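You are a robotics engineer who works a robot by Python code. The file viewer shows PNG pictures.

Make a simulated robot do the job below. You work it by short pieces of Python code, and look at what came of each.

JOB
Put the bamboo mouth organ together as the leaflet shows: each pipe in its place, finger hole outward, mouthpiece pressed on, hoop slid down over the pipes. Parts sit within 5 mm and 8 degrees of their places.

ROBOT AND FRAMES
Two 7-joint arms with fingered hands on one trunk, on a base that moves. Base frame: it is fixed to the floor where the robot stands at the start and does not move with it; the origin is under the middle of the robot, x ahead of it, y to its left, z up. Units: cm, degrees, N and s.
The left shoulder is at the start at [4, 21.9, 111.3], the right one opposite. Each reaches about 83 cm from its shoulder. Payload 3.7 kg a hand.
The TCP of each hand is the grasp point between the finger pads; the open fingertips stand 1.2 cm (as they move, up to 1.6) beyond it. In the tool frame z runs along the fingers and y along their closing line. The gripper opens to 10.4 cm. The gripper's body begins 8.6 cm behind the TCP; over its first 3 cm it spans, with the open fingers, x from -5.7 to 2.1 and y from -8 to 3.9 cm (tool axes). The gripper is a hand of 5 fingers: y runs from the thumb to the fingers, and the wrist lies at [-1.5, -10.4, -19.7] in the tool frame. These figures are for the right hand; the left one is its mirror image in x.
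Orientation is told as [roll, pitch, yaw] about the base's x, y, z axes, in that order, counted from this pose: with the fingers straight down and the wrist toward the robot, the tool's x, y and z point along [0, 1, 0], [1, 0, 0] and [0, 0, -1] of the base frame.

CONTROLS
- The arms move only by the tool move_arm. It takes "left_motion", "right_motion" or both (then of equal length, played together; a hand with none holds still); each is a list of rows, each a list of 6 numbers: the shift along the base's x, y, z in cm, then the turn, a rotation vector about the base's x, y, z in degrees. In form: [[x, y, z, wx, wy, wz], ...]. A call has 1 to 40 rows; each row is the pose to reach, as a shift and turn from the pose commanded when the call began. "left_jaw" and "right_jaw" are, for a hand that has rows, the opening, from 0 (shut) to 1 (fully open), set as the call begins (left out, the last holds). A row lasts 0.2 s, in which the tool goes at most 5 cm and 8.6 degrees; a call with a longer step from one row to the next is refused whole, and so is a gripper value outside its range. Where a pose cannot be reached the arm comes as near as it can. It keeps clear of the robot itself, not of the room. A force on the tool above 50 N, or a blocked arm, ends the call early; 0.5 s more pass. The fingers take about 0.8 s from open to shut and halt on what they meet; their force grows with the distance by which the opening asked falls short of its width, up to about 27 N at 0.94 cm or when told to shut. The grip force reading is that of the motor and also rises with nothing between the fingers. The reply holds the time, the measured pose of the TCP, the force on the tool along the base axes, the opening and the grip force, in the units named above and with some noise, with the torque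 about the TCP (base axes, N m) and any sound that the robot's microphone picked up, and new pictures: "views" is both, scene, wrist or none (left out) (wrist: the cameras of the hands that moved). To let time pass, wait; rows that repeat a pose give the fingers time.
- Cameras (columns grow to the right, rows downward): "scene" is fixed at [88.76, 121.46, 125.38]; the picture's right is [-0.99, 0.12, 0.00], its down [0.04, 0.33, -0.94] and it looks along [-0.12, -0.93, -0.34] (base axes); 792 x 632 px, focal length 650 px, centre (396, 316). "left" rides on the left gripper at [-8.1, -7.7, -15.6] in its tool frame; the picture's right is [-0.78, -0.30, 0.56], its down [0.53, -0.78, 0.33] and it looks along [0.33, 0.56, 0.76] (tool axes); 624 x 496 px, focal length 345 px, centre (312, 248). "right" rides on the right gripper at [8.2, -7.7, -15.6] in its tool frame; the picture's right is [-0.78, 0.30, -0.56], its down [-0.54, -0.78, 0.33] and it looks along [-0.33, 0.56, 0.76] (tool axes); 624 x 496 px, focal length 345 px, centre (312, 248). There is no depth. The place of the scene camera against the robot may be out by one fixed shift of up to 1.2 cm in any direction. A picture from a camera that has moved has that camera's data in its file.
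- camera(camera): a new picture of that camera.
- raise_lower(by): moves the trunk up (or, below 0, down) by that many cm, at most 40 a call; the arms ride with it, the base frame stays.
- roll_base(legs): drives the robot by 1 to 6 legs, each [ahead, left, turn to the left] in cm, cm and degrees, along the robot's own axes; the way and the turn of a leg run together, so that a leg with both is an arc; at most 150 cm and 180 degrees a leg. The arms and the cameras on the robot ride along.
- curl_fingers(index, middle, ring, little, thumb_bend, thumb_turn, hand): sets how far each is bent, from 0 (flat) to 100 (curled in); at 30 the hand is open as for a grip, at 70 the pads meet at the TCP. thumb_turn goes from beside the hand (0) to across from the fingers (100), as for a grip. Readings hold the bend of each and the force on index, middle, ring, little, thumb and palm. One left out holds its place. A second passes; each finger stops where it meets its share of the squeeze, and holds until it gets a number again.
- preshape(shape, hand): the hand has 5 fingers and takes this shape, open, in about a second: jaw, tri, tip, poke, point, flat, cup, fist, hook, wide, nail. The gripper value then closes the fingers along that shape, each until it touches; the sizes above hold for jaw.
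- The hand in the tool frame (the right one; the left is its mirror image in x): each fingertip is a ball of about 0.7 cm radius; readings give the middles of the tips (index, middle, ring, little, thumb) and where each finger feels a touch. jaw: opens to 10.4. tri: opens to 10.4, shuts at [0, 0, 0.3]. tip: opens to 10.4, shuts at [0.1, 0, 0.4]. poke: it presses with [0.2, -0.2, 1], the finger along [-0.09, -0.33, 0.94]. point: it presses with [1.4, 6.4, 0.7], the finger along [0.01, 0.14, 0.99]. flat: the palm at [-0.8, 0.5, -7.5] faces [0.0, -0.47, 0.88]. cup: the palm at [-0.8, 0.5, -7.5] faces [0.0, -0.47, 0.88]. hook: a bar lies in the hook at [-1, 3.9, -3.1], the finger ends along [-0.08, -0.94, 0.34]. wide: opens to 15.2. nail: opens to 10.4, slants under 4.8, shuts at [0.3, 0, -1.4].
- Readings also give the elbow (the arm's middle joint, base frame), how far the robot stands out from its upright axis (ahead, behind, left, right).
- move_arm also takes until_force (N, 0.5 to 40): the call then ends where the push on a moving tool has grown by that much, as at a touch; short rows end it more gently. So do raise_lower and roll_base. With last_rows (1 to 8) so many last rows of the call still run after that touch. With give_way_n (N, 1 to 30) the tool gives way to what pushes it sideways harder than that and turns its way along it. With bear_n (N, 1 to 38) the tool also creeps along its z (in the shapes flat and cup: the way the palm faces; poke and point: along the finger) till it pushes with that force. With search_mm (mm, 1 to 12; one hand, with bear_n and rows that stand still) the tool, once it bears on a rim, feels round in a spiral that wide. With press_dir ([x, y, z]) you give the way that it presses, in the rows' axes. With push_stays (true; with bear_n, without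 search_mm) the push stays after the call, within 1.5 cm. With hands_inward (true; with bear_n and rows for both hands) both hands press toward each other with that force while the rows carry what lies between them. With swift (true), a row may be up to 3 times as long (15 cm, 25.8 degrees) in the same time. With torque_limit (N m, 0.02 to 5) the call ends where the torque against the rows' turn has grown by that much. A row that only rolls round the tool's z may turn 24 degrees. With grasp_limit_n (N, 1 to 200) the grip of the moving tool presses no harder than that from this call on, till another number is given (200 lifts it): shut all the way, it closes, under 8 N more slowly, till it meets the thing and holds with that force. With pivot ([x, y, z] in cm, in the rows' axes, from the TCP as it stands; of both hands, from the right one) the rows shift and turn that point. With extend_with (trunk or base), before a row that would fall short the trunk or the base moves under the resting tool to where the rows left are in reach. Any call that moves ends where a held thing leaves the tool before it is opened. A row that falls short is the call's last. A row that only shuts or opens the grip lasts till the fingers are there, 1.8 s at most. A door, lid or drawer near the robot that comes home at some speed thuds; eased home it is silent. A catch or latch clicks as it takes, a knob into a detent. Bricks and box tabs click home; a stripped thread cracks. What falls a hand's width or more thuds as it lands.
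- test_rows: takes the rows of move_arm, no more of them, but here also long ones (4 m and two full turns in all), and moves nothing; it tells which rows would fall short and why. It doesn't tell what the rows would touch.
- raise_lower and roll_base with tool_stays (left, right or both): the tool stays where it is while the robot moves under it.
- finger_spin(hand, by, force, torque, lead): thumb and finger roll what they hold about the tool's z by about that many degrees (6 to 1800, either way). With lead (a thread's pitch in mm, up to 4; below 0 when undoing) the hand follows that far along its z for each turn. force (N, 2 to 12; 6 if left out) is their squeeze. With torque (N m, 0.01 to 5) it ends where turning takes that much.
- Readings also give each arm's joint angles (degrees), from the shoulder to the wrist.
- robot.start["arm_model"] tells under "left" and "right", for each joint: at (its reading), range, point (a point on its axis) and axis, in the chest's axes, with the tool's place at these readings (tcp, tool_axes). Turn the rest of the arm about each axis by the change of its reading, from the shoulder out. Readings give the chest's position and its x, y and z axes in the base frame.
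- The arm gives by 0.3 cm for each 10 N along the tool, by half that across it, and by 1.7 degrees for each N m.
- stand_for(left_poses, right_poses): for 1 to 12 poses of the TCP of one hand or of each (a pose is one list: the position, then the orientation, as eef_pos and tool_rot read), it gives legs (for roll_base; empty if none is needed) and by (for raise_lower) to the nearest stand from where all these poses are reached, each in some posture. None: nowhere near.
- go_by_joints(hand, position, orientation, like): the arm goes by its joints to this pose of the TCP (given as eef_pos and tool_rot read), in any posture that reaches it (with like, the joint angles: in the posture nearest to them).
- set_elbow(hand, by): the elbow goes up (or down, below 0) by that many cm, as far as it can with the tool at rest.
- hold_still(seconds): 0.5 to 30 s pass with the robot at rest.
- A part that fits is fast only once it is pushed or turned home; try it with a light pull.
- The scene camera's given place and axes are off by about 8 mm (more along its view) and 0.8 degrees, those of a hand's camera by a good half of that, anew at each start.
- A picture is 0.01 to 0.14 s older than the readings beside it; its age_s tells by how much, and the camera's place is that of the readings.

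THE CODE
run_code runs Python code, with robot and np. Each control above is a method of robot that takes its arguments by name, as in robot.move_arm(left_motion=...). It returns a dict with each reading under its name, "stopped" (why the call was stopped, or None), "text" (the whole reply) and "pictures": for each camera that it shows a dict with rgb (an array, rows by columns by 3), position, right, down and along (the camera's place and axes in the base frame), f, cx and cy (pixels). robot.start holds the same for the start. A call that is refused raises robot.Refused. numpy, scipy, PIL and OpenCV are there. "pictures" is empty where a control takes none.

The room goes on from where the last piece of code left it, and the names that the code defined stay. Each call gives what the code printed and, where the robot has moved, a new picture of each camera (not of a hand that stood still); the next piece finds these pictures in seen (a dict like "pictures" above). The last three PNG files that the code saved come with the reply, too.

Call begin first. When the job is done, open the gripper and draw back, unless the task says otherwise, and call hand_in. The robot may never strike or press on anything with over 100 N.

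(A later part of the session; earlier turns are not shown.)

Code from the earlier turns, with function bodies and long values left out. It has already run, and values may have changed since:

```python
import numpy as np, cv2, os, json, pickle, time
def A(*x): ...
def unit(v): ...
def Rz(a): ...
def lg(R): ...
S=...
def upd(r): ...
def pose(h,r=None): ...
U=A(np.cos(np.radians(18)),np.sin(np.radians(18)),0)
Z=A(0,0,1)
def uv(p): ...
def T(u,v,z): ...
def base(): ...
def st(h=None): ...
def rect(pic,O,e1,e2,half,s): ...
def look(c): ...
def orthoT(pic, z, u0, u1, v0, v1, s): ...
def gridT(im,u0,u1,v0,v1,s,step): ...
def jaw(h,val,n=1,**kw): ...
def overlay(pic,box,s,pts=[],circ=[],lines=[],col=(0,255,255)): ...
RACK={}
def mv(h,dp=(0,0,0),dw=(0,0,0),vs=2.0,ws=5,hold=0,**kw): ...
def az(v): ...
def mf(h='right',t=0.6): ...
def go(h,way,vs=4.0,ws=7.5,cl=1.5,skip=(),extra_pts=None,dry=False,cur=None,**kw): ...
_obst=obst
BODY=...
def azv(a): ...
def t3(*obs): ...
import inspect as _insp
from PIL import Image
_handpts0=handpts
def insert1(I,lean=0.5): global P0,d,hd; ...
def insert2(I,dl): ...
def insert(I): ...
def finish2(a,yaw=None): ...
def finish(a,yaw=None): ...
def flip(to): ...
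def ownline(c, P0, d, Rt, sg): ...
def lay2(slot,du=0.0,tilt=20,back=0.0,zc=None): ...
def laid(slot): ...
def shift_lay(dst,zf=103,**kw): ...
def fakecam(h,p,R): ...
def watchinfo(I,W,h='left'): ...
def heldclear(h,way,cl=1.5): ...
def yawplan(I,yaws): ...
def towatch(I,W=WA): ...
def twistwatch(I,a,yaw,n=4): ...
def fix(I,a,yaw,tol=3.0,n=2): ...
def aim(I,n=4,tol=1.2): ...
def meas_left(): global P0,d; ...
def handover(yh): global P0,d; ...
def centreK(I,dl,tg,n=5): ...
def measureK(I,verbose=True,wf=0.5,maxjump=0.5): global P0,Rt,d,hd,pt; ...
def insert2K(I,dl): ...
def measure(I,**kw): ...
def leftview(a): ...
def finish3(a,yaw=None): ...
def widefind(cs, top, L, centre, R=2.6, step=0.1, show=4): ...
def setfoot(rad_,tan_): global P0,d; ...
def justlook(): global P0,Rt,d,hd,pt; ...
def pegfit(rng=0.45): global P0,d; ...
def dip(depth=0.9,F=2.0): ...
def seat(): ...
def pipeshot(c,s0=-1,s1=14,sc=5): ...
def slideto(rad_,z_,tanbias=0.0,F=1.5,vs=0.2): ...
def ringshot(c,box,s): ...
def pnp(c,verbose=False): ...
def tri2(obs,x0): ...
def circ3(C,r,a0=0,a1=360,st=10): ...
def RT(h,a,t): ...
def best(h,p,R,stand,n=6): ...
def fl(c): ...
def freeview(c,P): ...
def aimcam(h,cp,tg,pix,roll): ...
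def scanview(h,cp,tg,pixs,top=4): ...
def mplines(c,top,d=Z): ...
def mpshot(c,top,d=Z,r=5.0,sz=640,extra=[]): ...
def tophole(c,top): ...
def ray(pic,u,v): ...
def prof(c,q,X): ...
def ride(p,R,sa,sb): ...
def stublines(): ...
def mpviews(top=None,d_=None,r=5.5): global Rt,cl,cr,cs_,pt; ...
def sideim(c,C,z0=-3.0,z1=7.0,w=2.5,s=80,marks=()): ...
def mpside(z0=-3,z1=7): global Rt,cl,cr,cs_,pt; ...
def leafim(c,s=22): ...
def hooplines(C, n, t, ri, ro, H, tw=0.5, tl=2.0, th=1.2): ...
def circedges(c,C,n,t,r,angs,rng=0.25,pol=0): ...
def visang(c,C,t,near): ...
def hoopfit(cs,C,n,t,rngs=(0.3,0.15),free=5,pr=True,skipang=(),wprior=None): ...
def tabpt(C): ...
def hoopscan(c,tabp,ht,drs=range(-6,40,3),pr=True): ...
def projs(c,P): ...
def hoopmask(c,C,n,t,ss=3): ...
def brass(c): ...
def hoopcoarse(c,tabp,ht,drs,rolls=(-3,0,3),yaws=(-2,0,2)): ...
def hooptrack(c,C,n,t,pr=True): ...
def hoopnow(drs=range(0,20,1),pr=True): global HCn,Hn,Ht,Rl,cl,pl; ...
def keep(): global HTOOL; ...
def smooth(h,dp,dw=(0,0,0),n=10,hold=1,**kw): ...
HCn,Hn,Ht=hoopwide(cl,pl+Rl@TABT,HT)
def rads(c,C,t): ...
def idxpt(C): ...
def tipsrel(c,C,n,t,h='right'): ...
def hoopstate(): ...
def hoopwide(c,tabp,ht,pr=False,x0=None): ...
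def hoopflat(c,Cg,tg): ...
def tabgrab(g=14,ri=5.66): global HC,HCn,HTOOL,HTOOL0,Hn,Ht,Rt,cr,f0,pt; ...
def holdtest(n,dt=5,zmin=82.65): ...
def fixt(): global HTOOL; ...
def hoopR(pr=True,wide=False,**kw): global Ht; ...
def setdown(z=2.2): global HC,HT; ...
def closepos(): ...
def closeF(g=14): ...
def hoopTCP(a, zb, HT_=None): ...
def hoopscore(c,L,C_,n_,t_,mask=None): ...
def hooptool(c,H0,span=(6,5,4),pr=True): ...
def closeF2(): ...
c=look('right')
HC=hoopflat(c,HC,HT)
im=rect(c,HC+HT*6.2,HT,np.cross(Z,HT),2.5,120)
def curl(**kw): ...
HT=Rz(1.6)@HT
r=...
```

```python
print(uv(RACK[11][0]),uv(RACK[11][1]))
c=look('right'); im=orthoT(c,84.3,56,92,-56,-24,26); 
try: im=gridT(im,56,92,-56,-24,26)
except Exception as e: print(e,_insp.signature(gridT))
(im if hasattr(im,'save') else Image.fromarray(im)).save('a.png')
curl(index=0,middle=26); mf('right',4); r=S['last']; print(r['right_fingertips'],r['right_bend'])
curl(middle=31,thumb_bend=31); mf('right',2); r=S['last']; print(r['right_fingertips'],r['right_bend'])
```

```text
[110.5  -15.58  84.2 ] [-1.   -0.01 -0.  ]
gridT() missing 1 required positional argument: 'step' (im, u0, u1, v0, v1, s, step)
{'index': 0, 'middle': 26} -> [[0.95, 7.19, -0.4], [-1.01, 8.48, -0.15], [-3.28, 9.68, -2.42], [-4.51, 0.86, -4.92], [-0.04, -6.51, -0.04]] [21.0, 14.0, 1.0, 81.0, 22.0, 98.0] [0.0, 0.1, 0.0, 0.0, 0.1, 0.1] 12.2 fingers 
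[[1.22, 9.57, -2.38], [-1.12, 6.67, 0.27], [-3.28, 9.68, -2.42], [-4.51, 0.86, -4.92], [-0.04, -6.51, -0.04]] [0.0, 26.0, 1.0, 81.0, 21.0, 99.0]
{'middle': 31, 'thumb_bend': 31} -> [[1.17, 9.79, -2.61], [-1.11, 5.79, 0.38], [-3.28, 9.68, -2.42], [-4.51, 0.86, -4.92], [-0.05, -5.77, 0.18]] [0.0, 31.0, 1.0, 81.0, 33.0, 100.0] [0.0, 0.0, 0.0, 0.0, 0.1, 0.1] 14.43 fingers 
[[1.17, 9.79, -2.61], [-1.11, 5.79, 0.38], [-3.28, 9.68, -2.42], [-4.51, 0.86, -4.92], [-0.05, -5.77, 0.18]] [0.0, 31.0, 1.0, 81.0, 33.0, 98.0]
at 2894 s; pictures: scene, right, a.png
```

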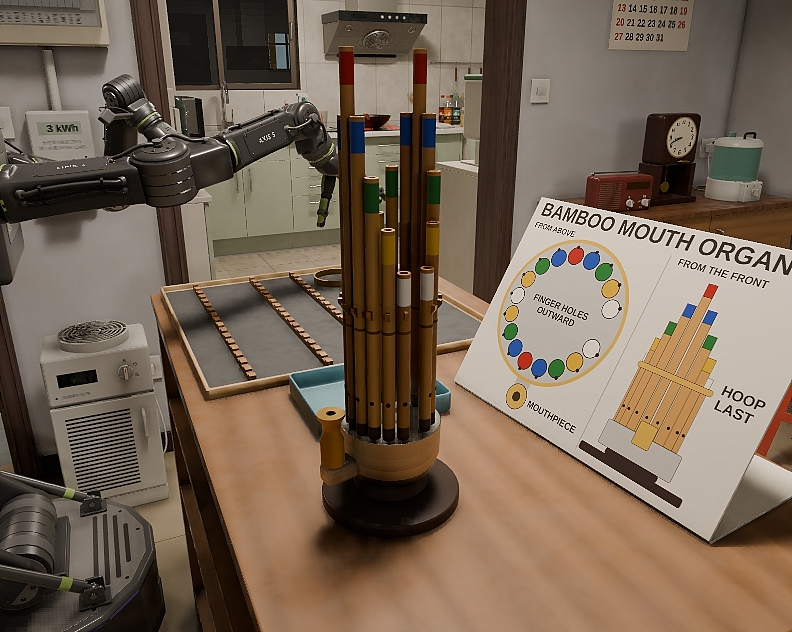

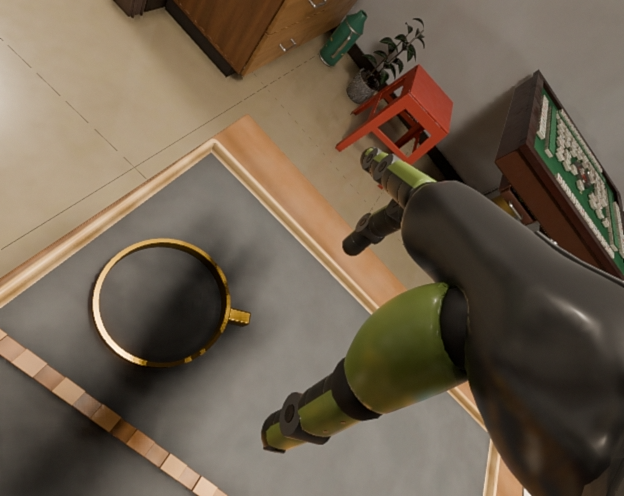

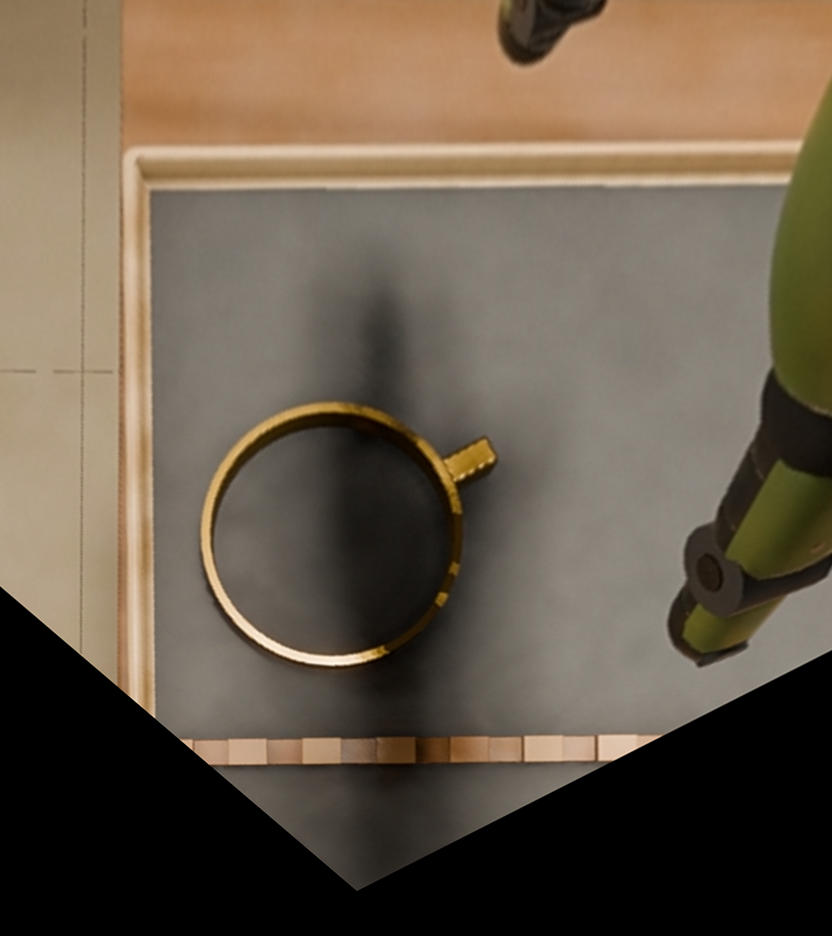

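```python
st(); base()
r=S['last']; print({k:r[k] for k in r if k.startswith('right') and k not in ('right_joint angles',)})
cs=look('scene'); cr=look('right'); cl=look('left')
from PIL import Image
Image.fromarray(cs['rgb']).save('/tmp/a.png'); Image.fromarray(cr['rgb']).save('/tmp/b.png'); Image.fromarray(cl['rgb']).save('/tmp/c.png')
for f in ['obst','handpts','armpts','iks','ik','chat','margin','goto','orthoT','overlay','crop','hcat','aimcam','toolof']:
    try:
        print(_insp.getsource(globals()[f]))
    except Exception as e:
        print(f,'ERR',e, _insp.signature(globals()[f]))
```

```text
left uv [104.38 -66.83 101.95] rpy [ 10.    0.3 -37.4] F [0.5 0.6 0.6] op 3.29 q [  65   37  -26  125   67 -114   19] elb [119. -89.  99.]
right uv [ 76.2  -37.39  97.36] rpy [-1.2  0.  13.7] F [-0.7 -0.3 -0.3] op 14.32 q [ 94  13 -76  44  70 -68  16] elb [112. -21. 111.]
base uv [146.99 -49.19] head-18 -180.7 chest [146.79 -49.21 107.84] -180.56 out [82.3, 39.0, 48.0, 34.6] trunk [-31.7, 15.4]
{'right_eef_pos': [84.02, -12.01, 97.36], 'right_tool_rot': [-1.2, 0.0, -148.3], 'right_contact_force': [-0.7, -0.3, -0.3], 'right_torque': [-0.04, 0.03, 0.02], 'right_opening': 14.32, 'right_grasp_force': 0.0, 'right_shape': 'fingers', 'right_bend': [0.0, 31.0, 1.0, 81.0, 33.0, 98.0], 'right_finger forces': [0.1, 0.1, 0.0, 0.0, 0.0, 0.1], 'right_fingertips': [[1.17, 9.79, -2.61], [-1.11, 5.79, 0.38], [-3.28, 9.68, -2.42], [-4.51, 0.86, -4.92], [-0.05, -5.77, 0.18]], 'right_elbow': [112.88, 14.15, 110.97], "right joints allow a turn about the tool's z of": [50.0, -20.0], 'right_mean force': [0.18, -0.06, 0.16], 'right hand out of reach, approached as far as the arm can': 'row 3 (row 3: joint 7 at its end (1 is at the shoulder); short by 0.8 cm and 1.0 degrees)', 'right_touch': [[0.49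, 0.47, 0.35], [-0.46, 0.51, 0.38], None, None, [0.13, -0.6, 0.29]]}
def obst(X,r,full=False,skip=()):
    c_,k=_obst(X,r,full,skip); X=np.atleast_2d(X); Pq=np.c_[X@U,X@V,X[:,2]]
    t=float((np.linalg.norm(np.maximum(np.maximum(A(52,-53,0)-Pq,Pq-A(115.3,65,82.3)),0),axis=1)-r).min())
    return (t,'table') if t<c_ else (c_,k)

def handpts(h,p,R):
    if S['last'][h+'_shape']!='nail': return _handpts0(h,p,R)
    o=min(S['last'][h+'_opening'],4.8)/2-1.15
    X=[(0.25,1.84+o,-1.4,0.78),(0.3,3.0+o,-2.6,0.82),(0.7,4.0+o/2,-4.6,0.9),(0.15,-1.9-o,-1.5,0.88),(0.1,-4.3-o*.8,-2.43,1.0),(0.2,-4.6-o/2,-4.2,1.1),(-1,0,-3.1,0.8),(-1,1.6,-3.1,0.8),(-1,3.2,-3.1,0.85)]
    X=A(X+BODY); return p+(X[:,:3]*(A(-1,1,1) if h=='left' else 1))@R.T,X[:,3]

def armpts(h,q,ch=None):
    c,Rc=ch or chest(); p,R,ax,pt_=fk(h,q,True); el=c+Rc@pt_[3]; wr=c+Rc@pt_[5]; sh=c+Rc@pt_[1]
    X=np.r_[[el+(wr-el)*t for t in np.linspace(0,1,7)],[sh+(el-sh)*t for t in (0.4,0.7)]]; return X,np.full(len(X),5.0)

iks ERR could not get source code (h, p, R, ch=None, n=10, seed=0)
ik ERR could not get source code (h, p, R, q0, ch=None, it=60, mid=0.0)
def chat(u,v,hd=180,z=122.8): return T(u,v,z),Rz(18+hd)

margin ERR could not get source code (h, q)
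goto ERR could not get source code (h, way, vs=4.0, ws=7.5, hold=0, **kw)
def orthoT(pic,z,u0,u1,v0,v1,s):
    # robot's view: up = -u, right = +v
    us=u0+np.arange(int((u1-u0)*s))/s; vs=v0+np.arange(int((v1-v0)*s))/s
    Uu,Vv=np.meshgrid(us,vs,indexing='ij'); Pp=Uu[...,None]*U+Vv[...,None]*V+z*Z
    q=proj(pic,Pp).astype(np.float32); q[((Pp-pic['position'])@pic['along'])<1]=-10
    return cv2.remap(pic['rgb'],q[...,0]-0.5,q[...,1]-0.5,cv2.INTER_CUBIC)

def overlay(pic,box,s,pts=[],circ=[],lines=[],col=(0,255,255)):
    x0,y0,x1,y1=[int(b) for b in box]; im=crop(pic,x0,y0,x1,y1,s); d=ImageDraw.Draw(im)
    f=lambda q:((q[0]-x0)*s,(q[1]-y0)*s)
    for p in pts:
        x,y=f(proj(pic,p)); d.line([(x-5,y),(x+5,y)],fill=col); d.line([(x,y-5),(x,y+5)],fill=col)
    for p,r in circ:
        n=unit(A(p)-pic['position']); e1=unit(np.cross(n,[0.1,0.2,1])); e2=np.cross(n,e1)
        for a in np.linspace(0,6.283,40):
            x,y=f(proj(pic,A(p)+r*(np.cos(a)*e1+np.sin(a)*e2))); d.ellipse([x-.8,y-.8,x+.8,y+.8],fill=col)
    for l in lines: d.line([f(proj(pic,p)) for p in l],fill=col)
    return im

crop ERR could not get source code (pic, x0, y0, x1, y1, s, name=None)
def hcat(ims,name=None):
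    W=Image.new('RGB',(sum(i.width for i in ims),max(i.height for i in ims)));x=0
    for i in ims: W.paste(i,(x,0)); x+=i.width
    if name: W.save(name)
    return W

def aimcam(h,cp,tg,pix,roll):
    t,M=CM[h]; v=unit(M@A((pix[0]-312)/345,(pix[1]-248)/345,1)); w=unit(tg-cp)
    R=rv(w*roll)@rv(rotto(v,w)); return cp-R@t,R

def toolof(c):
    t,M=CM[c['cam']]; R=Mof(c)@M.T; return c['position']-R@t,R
at 2894 s; pictures: a.png, b.png, c.png
```

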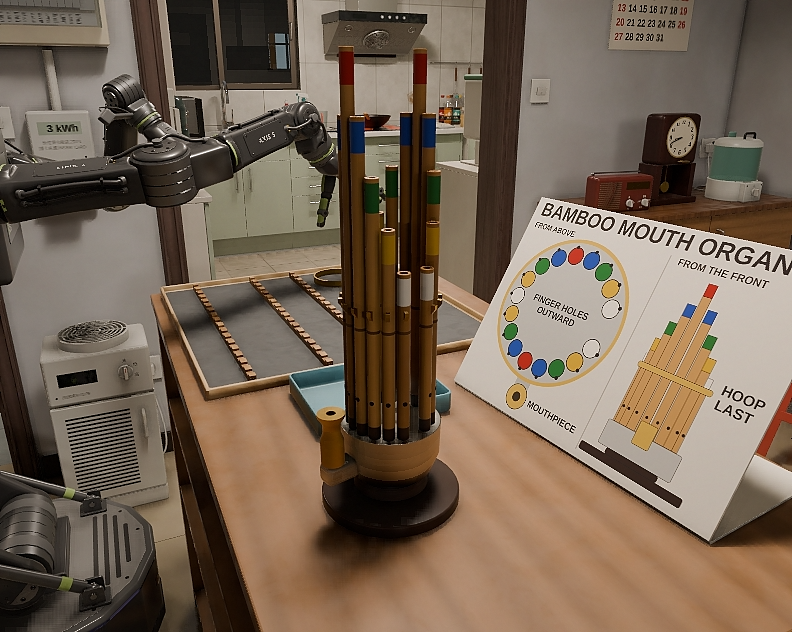

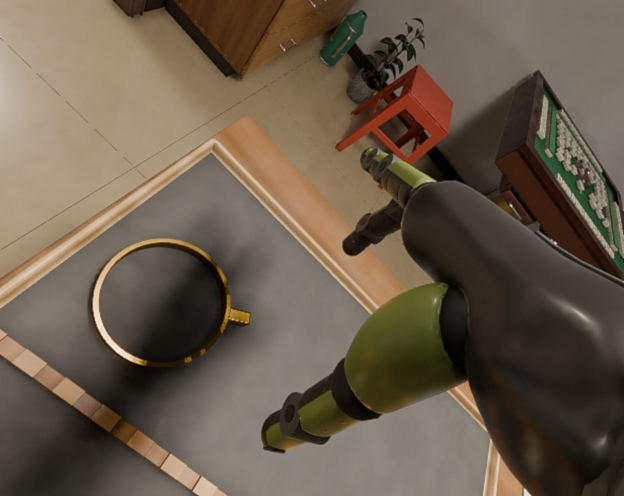

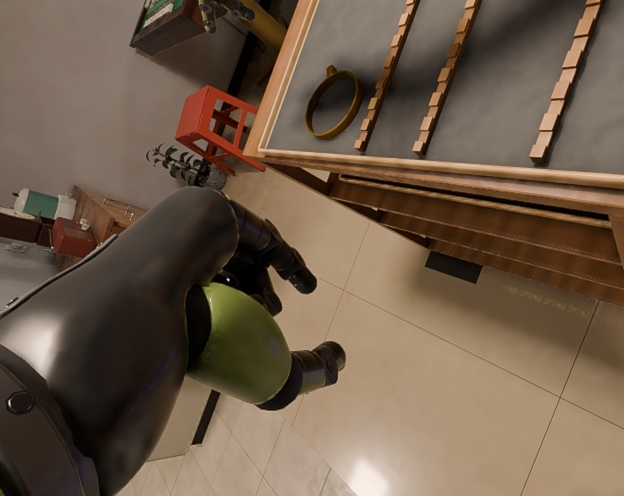

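```python
cr=look('right'); print(uv(HC),az(HT))
HC=hoopflat(cr,HC,HT)
im=orthoT(cr,83.85,62,88,-54,-28,24); Image.fromarray(im).save('/tmp/a.png')
x,y,hd=S['last']['robot x, y, heading']
stand=(146.79,-49.21,179.4,107.84)
for a in (40,45,50): print(a,best('right',T(76.3,-43.2,83.7),RT('right',a,0),stand))
for a in (10,30,50,70,90,105):
    print(a,[best('right',T(73,v_,84.5),RT('right',a,55),stand) for v_ in (-38,-28)])
print('chest')
for stand2 in ((146,9,180,122.8),(146,0,180,122.8),(146,20,180,122.8)):
  for a in (30,60,90,104,120):
    print(stand2,a,[best('right',T(97.7,32.75,z_),RT('right',a,55),stand2) for z_ in (131,118,106.8)])
```

```text
[ 76.31 -43.2   83.81] -62.29588523278943
hoop [ 76.3  -43.21  83.64] tilt uv [0. 0.] inl 131/141
40 None
45 None
50 None
10 [(19, [54, -4, -38, 54, -29, -74, 135]), (29, [49, 6, -30, 64, -25, -70, 126])]
30 [(30, [50, 7, -38, 67, -12, -60, 118]), (41, [48, 18, -34, 71, -3, -55, 112])]
50 [(42, [54, 19, -47, 67, 16, -43, 102]), (56, [59, 33, -57, 67, 32, -34, 100])]
70 [(50, [77, 27, -93, 54, 85, -14, 68]), (47, [60, 29, -46, 49, 83, -34, 32])]
90 [None, None]
105 [None, None]
chest
(146, 9, 180, 122.8) 30 [(16, [-22, 124, 53, 128, 69, -74, 149]), (5, [86, 66, -73, 139, -143, 92, -34]), (5, [14, 29, -12, 139, 0, -91, 102])]
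(146, 9, 180, 122.8) 60 [(25, [-11, 112, 37, 119, 90, -43, 103]), (14, [33, 63, -9, 130, -122, 69, -85]), (14, [8, 44, 3, 130, -136, 64, -101])]
(146, 9, 180, 122.8) 90 [(45, [81, 67, -42, 99, 108, -69, 54]), (36, [57, 76, -42, 108, 110, -49, 43]), (36, [40, 76, -43, 108, 111, -34, 30])]
(146, 9, 180, 122.8) 104 [(35, [80, 59, -37, 86, 115, -80, 38]), (48, [53, 64, -29, 96, 115, -67, 28]), (48, [35, 62, -26, 96, 114, -59, 15])]
(146, 9, 180, 122.8) 120 [(22, [85, 50, -40, 70, 122, -93, 23]), (31, [61, 54, -32, 80, 120, -84, 14]), (36, [45, 52, -28, 80, 116, -79, 2])]
(146, 0, 180, 122.8) 30 [(20, [-1, 115, 27, 124, 70, -63, 134]), (9, [48, 81, -32, 135, -139, 76, -49]), (9, [12, 9, 20, 135, 10, -87, 66])]
(146, 0, 180, 122.8) 60 [(34, [9, 108, 14, 110, 106, -42, 77]), (24, [12, 67, 15, 120, -107, 62, -104]), (24, [-20, 123, -16, 120, 124, 20, 52])]
(146, 0, 180, 122.8) 90 [(38, [79, 71, -38, 86, 115, -77, 39]), (39, [50, 81, -35, 95, 125, -56, 24]), (36, [25, 78, -26, 95, 128, -45, 9])]
(146, 0, 180, 122.8) 104 [(26, [83, 63, -39, 72, 120, -89, 25]), (37, [52, 66, -24, 82, 121, -78, 15]), (43, [32, 62, -17, 81, 119, -72, 3])]
(146, 0, 180, 122.8) 120 [(12, [93, 53, -47, 52, 126, -103, 10]), (20, [66, 58, -35, 64, 124, -95, 2]), (25, [49, 56, -29, 64, 121, -90, -10])]
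(146, 20, 180, 122.8) 30 [(14, [123, 40, -86, 124, 62, -101, 156]), (3, [36, -13, -18, 136, -33, -112, 71]), (9, [19, 7, -28, 135, -25, -98, 96])]
(146, 20, 180, 122.8) 60 [(20, [100, 55, -61, 124, -114, 78, -61]), (9, [58, 51, -39, 135, -137, 80, -65]), (10, [37, 53, -43, 134, 23, -66, 116])]
(146, 20, 180, 122.8) 90 [(36, [88, 56, -50, 108, 95, -64, 74]), (27, [48, 49, -23, 117, -103, 67, -112]), (27, [27, 45, -18, 117, -111, 58, -124])]
(146, 20, 180, 122.8) 104 [(47, [94, 56, -61, 97, 115, -62, 50]), (38, [62, 56, -42, 106, 102, -57, 46]), (38, [47, 57, -45, 106, 100, -46, 34])]
(146, 20, 180, 122.8) 120 [(36, [86, 44, -46, 82, 119, -79, 34]), (44, [70, 52, -51, 92, 120, -66, 23]), (48, [47, 45, -36, 91, 108, -67, 15])]
at 2894 s; pictures: a.png
```

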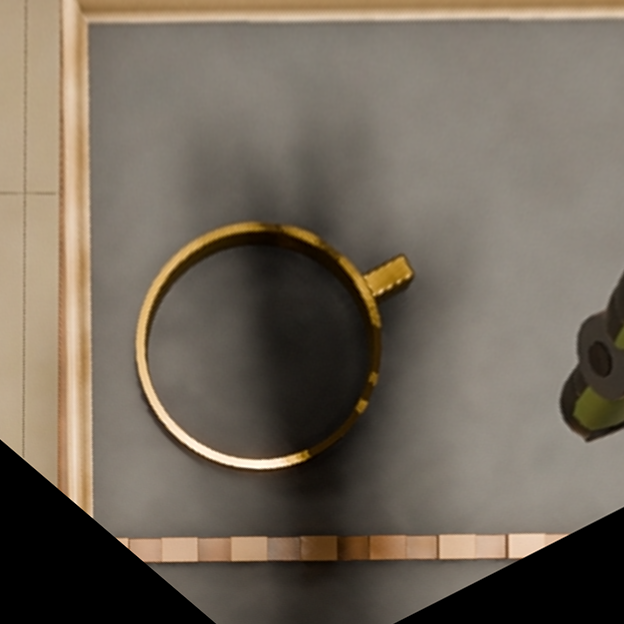

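```python
for t in (0,15,30,40):
    print(t,[(a,(best('right',T(76.3,-43.2,84),RT('right',a,t),stand,n=4) or [None])[0]) for a in (10,25,45,60,80,100,120)])
print(BODY)
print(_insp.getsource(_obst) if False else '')
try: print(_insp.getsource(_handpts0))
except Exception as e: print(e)
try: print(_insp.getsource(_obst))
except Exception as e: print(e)
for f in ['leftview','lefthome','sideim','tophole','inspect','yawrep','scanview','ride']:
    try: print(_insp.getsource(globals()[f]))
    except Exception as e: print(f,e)
```

```text
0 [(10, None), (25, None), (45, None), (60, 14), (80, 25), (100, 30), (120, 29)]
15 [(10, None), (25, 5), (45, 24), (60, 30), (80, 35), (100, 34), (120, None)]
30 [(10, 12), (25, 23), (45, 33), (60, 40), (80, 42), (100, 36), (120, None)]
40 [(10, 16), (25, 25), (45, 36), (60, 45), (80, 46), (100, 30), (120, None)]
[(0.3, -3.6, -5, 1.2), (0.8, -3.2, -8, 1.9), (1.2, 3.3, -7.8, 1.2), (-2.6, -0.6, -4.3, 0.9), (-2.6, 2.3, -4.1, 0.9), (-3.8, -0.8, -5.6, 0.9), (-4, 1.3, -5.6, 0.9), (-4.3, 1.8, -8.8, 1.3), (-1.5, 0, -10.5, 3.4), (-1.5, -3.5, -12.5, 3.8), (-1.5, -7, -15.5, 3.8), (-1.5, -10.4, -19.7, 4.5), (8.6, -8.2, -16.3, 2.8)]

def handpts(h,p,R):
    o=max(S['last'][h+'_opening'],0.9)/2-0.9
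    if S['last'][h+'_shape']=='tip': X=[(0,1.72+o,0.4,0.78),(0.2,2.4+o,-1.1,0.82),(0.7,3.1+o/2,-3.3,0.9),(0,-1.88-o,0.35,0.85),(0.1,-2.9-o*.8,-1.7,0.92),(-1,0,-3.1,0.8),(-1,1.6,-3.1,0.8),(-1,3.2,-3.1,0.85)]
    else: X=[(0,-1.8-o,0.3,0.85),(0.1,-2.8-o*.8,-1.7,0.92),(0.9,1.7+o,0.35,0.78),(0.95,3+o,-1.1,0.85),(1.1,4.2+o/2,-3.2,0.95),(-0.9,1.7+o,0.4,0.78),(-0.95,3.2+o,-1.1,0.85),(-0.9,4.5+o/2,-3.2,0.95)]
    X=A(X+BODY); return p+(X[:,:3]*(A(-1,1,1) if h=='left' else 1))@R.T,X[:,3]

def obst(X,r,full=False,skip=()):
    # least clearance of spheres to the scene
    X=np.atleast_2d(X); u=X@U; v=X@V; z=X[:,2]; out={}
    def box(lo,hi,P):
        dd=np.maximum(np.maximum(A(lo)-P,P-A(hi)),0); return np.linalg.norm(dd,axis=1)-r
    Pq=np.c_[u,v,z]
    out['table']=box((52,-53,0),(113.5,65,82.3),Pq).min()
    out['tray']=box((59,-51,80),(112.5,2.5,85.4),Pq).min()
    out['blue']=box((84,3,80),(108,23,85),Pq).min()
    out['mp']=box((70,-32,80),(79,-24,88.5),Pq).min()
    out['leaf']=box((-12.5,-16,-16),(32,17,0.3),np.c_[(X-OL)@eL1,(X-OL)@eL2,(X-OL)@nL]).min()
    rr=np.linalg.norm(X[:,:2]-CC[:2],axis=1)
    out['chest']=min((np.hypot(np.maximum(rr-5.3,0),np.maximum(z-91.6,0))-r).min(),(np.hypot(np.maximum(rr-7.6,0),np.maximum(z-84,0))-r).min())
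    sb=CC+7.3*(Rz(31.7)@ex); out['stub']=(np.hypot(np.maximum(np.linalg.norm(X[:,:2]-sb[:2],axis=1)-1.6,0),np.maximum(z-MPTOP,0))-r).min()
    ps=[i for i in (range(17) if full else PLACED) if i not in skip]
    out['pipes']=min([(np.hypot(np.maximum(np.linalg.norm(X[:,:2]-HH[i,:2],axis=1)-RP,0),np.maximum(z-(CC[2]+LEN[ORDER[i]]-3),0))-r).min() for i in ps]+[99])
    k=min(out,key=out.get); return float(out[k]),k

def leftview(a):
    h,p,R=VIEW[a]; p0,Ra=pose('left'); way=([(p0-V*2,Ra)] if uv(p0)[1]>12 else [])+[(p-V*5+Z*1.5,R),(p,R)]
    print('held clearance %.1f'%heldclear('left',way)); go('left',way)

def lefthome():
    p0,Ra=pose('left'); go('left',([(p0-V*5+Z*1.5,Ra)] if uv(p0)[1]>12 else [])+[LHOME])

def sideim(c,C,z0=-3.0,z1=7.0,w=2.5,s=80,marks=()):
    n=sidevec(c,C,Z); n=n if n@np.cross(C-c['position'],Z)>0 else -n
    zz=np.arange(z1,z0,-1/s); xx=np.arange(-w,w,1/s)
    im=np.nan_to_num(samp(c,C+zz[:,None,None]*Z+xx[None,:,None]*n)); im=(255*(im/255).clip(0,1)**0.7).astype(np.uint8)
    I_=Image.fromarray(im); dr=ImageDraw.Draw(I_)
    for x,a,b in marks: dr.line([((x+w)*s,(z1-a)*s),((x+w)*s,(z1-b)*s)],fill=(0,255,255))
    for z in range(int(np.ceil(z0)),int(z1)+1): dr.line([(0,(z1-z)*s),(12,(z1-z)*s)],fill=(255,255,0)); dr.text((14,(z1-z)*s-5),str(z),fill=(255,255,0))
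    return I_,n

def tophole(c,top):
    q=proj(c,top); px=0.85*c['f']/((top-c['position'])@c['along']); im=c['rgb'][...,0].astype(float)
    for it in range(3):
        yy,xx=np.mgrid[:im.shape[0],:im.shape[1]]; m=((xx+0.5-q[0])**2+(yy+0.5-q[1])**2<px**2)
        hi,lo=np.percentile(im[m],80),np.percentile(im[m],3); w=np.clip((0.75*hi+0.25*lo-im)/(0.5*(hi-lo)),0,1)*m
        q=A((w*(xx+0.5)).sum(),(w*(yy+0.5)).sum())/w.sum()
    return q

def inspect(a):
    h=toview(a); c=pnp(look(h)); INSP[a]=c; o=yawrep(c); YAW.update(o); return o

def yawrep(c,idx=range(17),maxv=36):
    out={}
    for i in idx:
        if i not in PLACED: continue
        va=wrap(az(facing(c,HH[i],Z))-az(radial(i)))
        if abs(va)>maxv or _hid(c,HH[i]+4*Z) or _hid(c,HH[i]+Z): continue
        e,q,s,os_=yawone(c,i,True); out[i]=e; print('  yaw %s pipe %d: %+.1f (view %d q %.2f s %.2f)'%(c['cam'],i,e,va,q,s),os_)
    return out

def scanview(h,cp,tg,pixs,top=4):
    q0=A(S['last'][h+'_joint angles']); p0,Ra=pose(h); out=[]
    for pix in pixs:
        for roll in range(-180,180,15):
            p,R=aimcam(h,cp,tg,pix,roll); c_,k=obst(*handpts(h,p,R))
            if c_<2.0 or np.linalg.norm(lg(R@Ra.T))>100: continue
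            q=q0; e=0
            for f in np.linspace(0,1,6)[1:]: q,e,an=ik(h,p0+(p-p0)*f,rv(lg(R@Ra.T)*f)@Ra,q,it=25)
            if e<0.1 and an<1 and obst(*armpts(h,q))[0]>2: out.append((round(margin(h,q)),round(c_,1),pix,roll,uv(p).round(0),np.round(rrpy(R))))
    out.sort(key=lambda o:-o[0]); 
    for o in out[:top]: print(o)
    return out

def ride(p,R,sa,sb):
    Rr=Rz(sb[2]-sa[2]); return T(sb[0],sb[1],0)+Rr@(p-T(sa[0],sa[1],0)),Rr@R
at 2894 s; pictures: none, as the robot has not moved
```

```python
TM=A(-1.11,5.83,0.37); TT=A(-0.05,-5.85,0.16)
def pinchframe(m=None,th=None):
    m=TM if m is None else A(m); th=TT if th is None else A(th)
    d=unit(m-th); x=unit(A(1,0,0)-d*d[0]); return np.c_[x,d,np.cross(x,d)],(m+th)/2
def pinchpose(C,a,t,m=None,th=None):
    Q,mid=pinchframe(m,th); R=RT('right',a,t)@Q.T; return C-R@mid,R
def fingerpts(p,R):
    Tp=A(S['last']['right_fingertips']); X=[(*Tp[k],0.72) for k in range(5)]
    X+=[(-1.1,Tp[1][1]+0.3,-1.8,0.85),(-1.1,Tp[1][1]-0.2,-3.8,0.95),(0,Tp[4][1]-0.3,-2,1.0),(0.1,Tp[4][1]+0.3,-4.5,1.15),(1.2,8,-4,0.85),(1.2,6,-5.6,0.9),(-3.2,8,-4,0.85),(-3.0,6,-5.6,0.9),(-4.5,2.6,-4.0,0.8),(-4.6,3.6,-5.8,0.9),(-1,3.3,-7.5,1.3),(-2.8,2.8,-7.8,1.3)]
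    X=A(X+[b for k,b in enumerate(BODY) if k in (1,2,7,8,9,10,11,12)]); return p+X[:,:3]@R.T,X[:,3]
r=curl(middle=24,thumb_bend=22); mf('right',1.0); print(S['last']['right_fingertips'],S['last']['right_bend'])
Cg=HC.copy(); Cg[2]=82.55+0.85
p,R=pinchpose(Cg,52,15)
X,rr=fingerpts(p,R); print(np.c_[np.array([uv(x) for x in X]),np.round(X[:,2]-rr-82.55,2)])
go('right',[(p+Z*5,R)],cl=-1); st('right')
cr=look('right'); HC=hoopflat(cr,HC,HT); Image.fromarray(cr['rgb']).save('/tmp/a.png')
```

```text
{'middle': 24, 'thumb_bend': 22} -> [[1.24, 9.77, -2.71], [-1.15, 6.88, 0.19], [-3.28, 9.68, -2.42], [-4.51, 0.86, -4.92], [0.01, -6.62, -0.1]] [0.0, 24.0, 1.0, 81.0, 19.0, 100.0] [0.0, 0.0, 0.0, 0.0, 0.1, 0.0] 15.17 fingers 
[[1.2, 9.83, -2.59], [-1.15, 6.88, 0.19], [-3.28, 9.68, -2.42], [-4.51, 0.86, -4.92], [0.01, -6.62, -0.1]] [0.0, 24.0, 1.0, 81.0, 19.0, 100.0]
[[ 67.65 -38.71  87.02   3.75]
 [ 70.86 -38.96  83.61   0.34]
 [ 70.08 -35.18  85.69   2.42]
 [ 78.53 -38.53  87.43   4.16]
 [ 81.58 -47.24  83.64   0.37]
 [ 70.93 -38.45  85.55   2.15]
 [ 71.69 -38.33  87.46   3.96]
 [ 82.17 -47.03  85.45   1.9 ]
 [ 82.05 -46.3   87.92   4.22]
 [ 69.43 -39.44  88.3    4.9 ]
 [ 71.38 -40.23  89.77   6.32]
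 [ 71.72 -35.86  87.17   3.77]
 [ 73.56 -36.81  88.68   5.23]
 [ 76.91 -37.76  86.61   3.26]
 [ 76.44 -36.79  88.37   4.92]
 [ 75.11 -39.55  90.92   7.07]
 [ 76.52 -38.3   90.73   6.88]
 [ 79.69 -44.48  91.6    7.15]
 [ 74.02 -41.28  91.78   8.03]
 [ 78.31 -37.43  91.27   7.42]
 [ 78.65 -40.37  93.56   7.61]
 [ 81.92 -41.9   95.34   8.99]
 [ 85.37 -43.23  98.1   11.75]
 [ 88.94 -44.28 102.01  14.96]
 [ 81.25 -51.95 101.42  16.07]]
right uv [ 76.22 -43.68  88.99] rpy [ 14.9  -2.3 -33.3] F [0.4 0.7 0. ] op 15.03 q [ 87   7 -84  52  47 -73  88] elb [112. -25. 106.]
hoop [ 76.39 -43.11  83.72] tilt uv [0. 0.] inl 94/102
at 2898 s; pictures: scene, right, a.png
```

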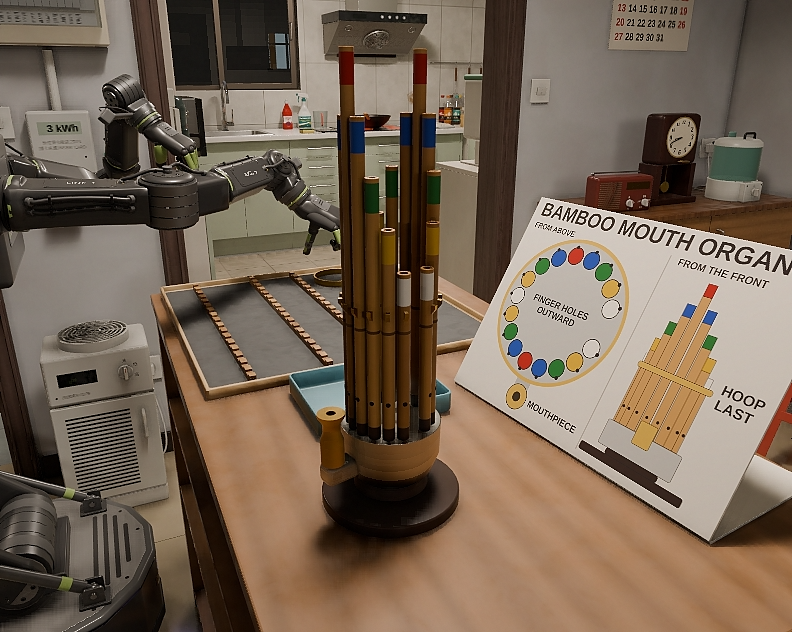

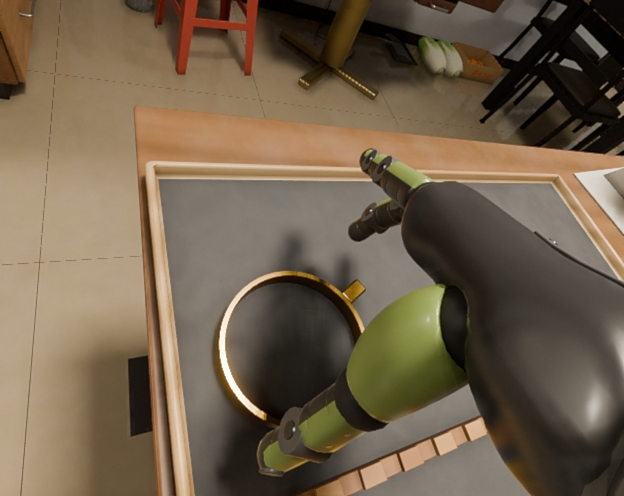

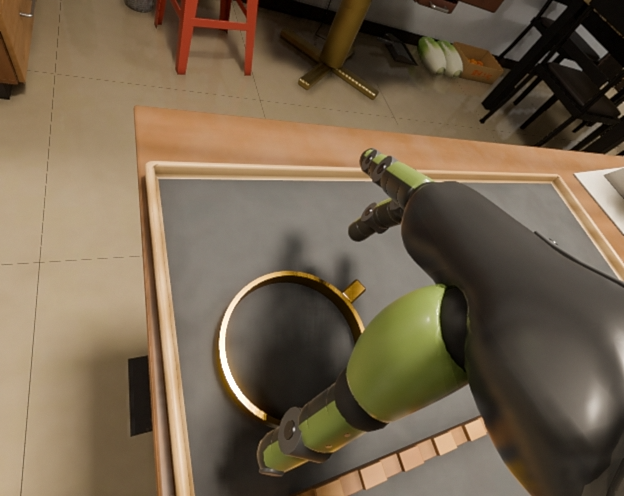

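```python
Cg=HC.copy(); Cg[2]=82.55+0.85
p,R=pinchpose(Cg,52,15)
go('right',[(p+Z*1.5,R)],cl=-3); mf('right',0.5)
p0,R0=pose('right'); r=mv('right',p-p0,lg(R@R0.T),vs=0.5,until_force=2.0); print(mf('right',0.6)); st('right')
cr=look('right'); HC2=hoopflat(cr,HC,HT); print(tipsrel(cr,HC2,Z,azv(52)))
def tipsw(h='right'):
    p,R=pose(h); return [p+R@A(x) for x in S['last'][h+'_fingertips']]
print([uv(x) for x in tipsw()])
overlay(cr,(180,180,440,490),3,circ=[(tipsw()[1],0.7),(tipsw()[4],0.7)]).save('/tmp/a.png')
```

```text
[ 0.17 -0.18 -0.26]
right uv [ 76.15 -43.58  83.99] rpy [ 14.9  -2.3 -33.2] F [1.3 0.2 0.1] op 15.15 q [ 82   6 -85  51  43 -69  90] elb [112. -25. 103.]
hoop [ 76.25 -42.4   83.88] tilt uv [0. 0.] inl 15/19
[[17.11, -4.3, 5.39], [14.71, -6.13, 1.74], [1.37, -4.48, -0.13]]
[array([ 83.54, -49.8 ,  87.35]), array([ 79.97, -49.42,  84.27]), array([ 80.18, -52.78,  87.06]), array([ 73.2 , -47.02,  88.97]), array([ 71.64, -38.73,  83.62])]
at 2901 s; pictures: scene, right, a.png
```

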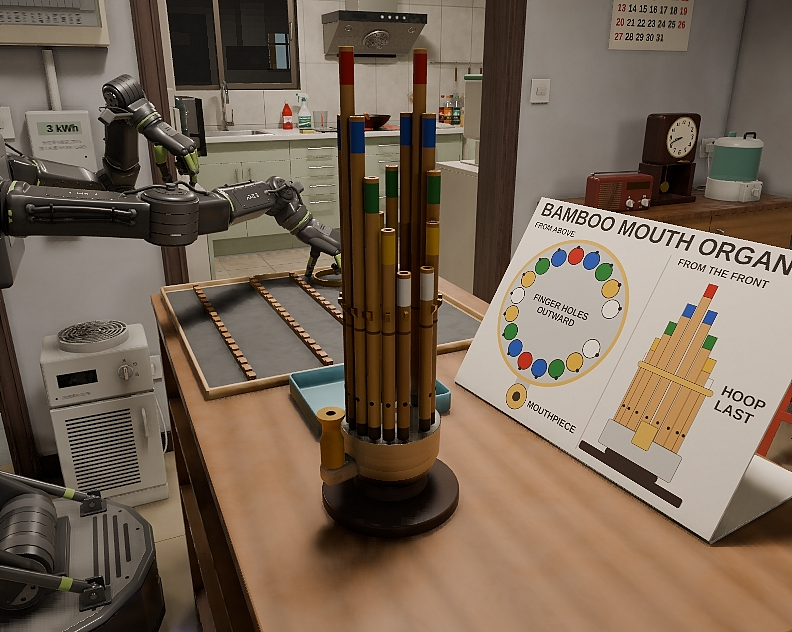

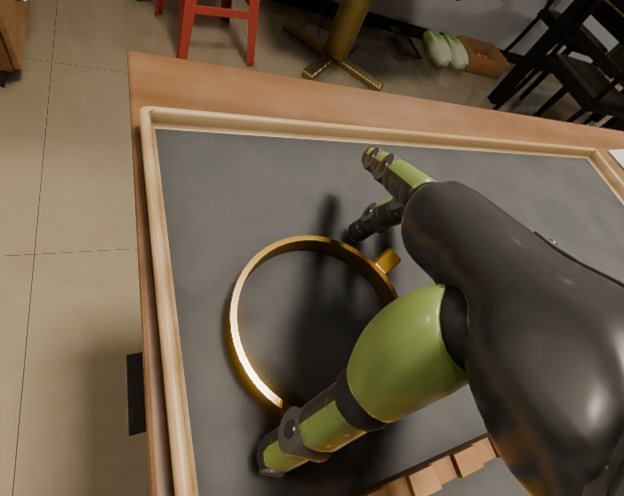

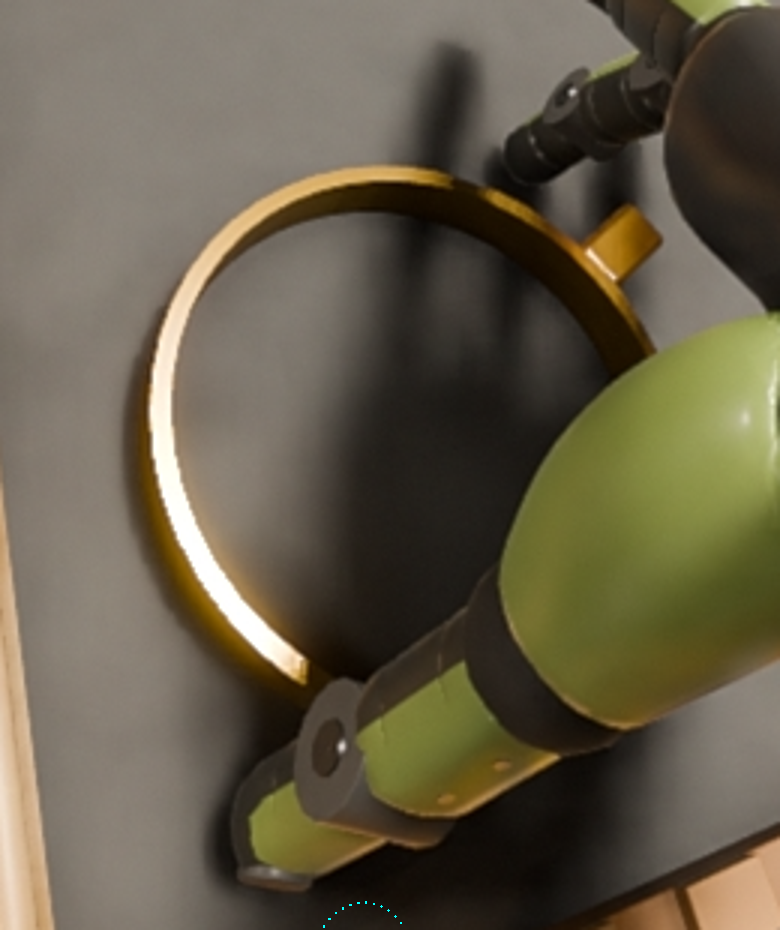

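```python
R0=np.array([[0,1,0],[1,0,0],[0,0,-1.]])
import types,dis
def gl_used(fn):
    out=set()
    def rec(co):
        for i in dis.get_instructions(co):
            if i.opname=='LOAD_GLOBAL': out.add(i.argval)
        for k in co.co_consts:
            if isinstance(k,types.CodeType): rec(k)
    rec(fn.__code__); return out
use={}
for k,v_ in list(globals().items()):
    if isinstance(v_,types.FunctionType) and v_.__globals__ is globals():
        for n_ in gl_used(v_): use.setdefault(n_,[]).append(k)
print({n_:use[n_] for n_ in ['TM','TT','Cg','X','rr','p','R','R0','p0','stand','x','y','hd','cs','cr','cl','im','a','t','f','r','HC2','stand2','k','v_','n_','use'] if n_ in use})
RESERVED=sorted(n_ for n_ in use if n_ in globals() and not callable(globals()[n_]))
print(RESERVED)
st('right'); print([uv(x) for x in tipsw()])
cr=look('right'); HC2=hoopflat(cr,HC,HT); print(tipsrel(cr,HC2,Z,azv(52)))
overlay(cr,(180,180,440,490),3,circ=[(tipsw()[1],0.7),(tipsw()[4],0.7)]).save('/tmp/a.png')
```

```text
{'TM': ['pinchframe'], 'TT': ['pinchframe'], 'R0': ['rpy2R', 'R2rpy'], 'hd': ['_measure', '_measure2', 'measureK', 'setfoot', 'pegfit', 'pipeshot'], 'cr': ['holeview', 'views3', 'handover', 'showfit', 'towatch', '_letgo', '_measure', '_measure2', 'measureK', 'justlook', 'pegfit', 'mpviews', 'mpside', 'hoopR', 'tabgrab', '_hoopR'], 'cl': ['holeview', 'searchview', 'views3', 'showfit', 'bestview', 'towatch', '_letgo', '_measure', '_measure2', 'meas_left', 'measureK', 'justlook', 'pegfit', 'slideto', 'mpviews', 'mpside', 'hoopnow']}
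['AM', 'BODY', 'CAL', 'CAMT', 'CC', 'CI', 'CM', 'CS', 'CUR', 'DT', 'GP', 'GT', 'HC', 'HCn', 'HH', 'HHT', 'HMASK', 'HO', 'HT', 'HTOOL', 'HTOOL0', 'Hn', 'Ht', 'I', 'INSP', 'I_', 'Image', 'ImageDraw', 'LCORR', 'LEN', 'LHOME', 'LL', 'LOG', 'MODE', 'MPTOP', 'OL', 'ONRACK', 'ORDER', 'P0', 'PIPE', 'PIV', 'PLACED', 'Pb', 'R0', 'RACK', 'RI', 'RLL', 'RO', 'RP', 'Rl', 'Rt', 'S', 'SC', 'SG', 'STUB', 'TM', 'TOPT', 'TT', 'U', 'V', 'VIEW', 'WA', 'YAW', 'YV', 'Z', 'c', 'ch_', 'cl', 'cr', 'cs_', 'cv2', 'd', 'dis', 'eL1', 'eL2', 'ex', 'ey', 'f0', 'hd', 'n', 'nL', 'np', 'pl', 'pt', 'rd', 'robot', 'types', 'u', 'v']
right uv [ 76.15 -43.58  83.99] rpy [ 14.9  -2.3 -33.2] F [1.3 0.2 0.1] op 15.15 q [ 82   6 -85  51  43 -69  90] elb [112. -25. 103.]
[array([ 67.81, -38.69,  87.31]), array([ 70.96, -38.92,  83.79]), array([ 70.18, -35.15,  85.87]), array([ 78.63, -38.49,  87.62]), array([ 81.72, -47.19,  83.8 ])]
hoop [ 76.44 -43.18  83.93] tilt uv [0. 0.] inl 90/99
[[1.66, -9.52, 3.3], [-0.1, -6.9, -0.23], [-0.2, 6.67, -0.23]]
at 2901 s; pictures: a.png
```

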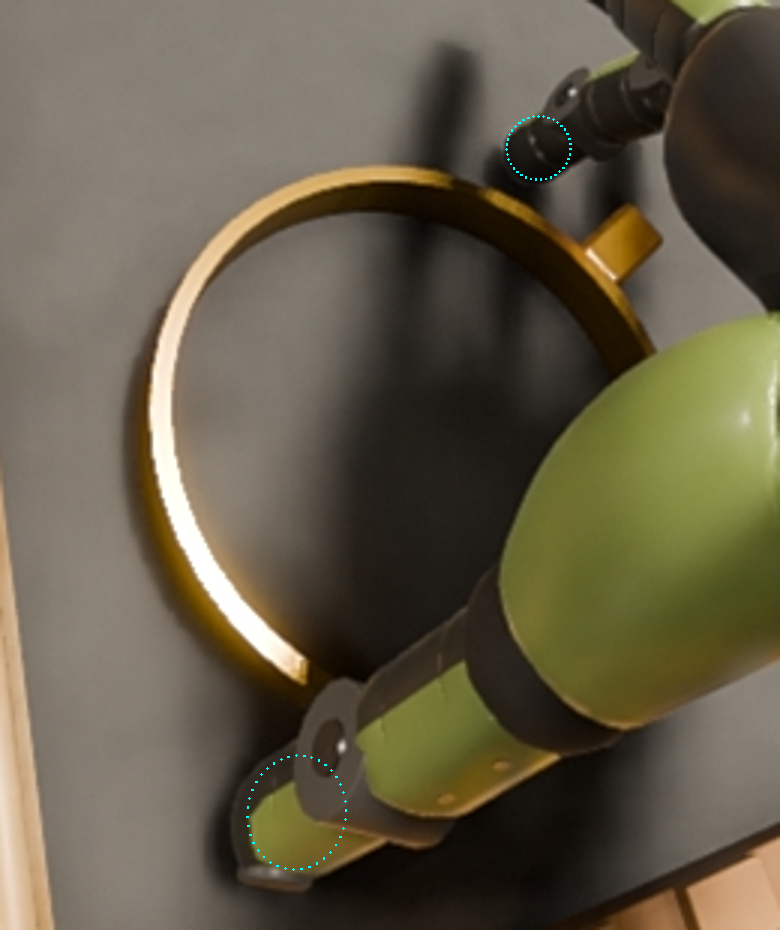

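```python
r=mv('right',azv(52)*0.1-Z*0.1,vs=0.2,hold=1,grasp_limit_n=10)
r=curl(middle=28,thumb_bend=26); print(mf('right',1.0)); print(S['last']['right_fingertips'],S['last']['right_bend'],S['last']['right_finger forces'])
cr=look('right'); HC2=hoopflat(cr,HC2,HT); print(tipsrel(cr,HC2,Z,azv(52))); print([uv(x) for x in tipsw()])
overlay(cr,(180,180,440,490),3,circ=[(tipsw()[1],0.7),(tipsw()[4],0.7)]).save('/tmp/a.png')
```

```text
{'middle': 28, 'thumb_bend': 26} -> [[1.25, 9.6, -2.43], [-1.13, 6.18, 0.44], [-3.28, 9.68, -2.42], [-4.51, 0.86, -4.92], [0.03, -6.28, -0.06]] [0.0, 28.0, 1.0, 81.0, 25.0, 98.0] [0.0, 1.4, 0.1, 0.1, 0.0, 0.0] 14.64 fingers 
[-0.09 -0.21  0.54]
[[1.25, 9.6, -2.43], [-1.05, 6.17, 0.38], [-3.28, 9.68, -2.42], [-4.51, 0.86, -4.92], [0.03, -6.28, -0.06]] [0.0, 29.0, 1.0, 81.0, 23.0, 98.0] [0.0, 1.6, 0.0, 0.0, 0.1, 0.0]
hoop [ 76.5  -43.16  83.87] tilt uv [0. 0.] inl 88/93
[[1.78, -9.34, 3.01], [0.01, -6.19, -0.45], [-0.1, 6.31, -0.3]]
[array([ 67.9 , -38.79,  86.88]), array([ 71.47, -39.33,  83.42]), array([ 70.19, -35.05,  85.7 ]), array([ 78.64, -38.39,  87.41]), array([ 81.39, -46.94,  83.58])]
at 2905 s; pictures: scene, right, a.png
```

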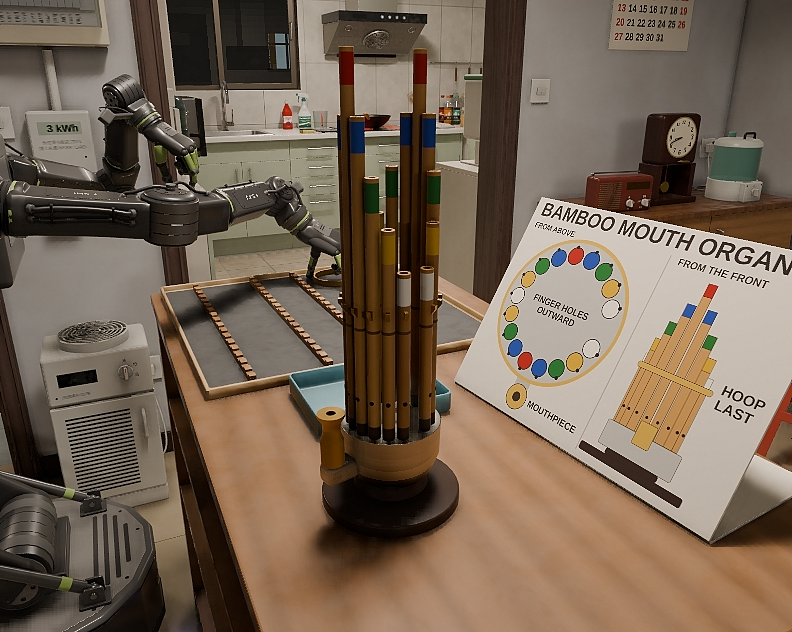

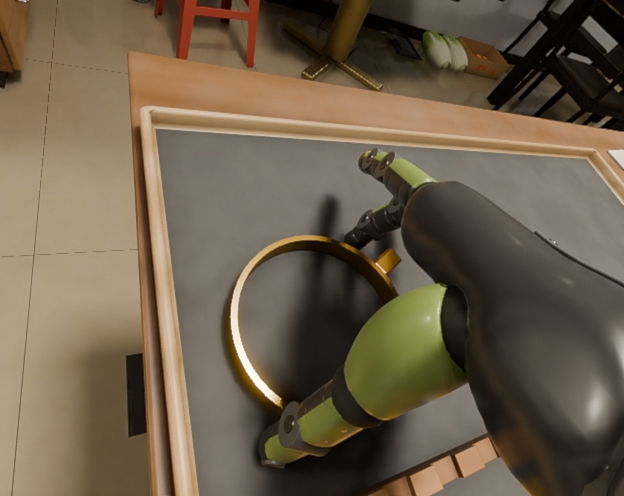

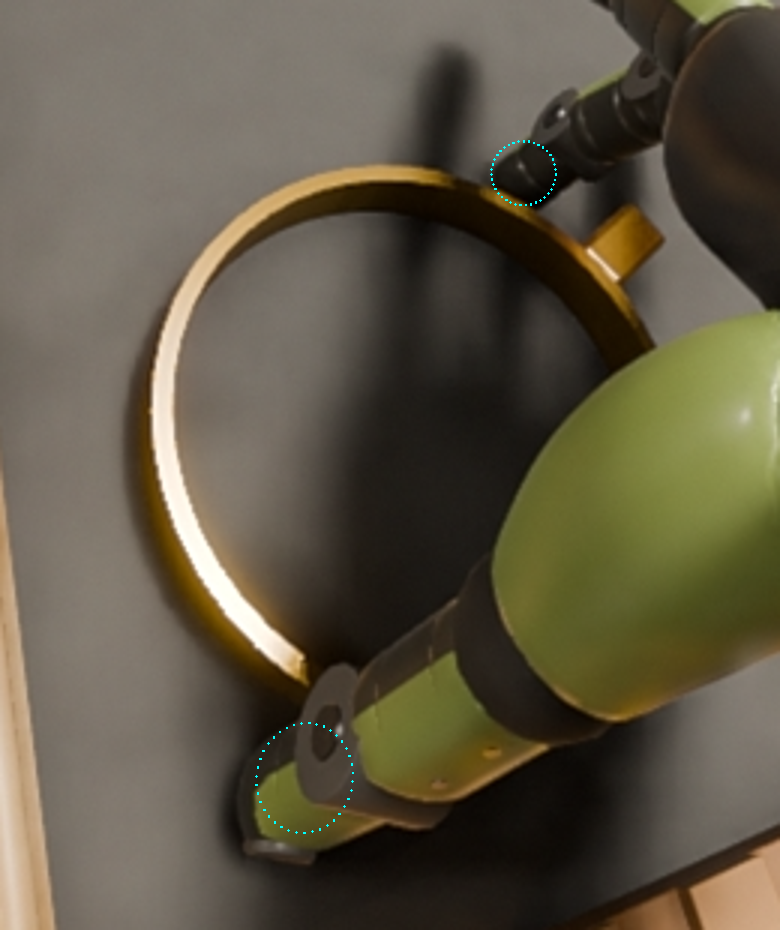

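```python
print(S['last'].get('right_touch'))
r=mv('right',Z*0.1,-azv(52)*0.8,vs=0.2,hold=2); print([uv(x) for x in tipsw()],r['right_finger forces'],r.get('right_touch'))
```

```text
[None, [-1.49, 6.48, 1.09], None, None, None]
[array([ 67.96, -38.78,  87.07]), array([ 71.38, -39.2 ,  83.53]), array([ 70.23, -35.04,  85.89]), array([ 78.61, -38.27,  87.45]), array([ 81.39, -46.93,  83.52])] [0.0, 0.1, 0.1, 0.0, 0.1, 0.0] None
at 2906 s; pictures: scene
```

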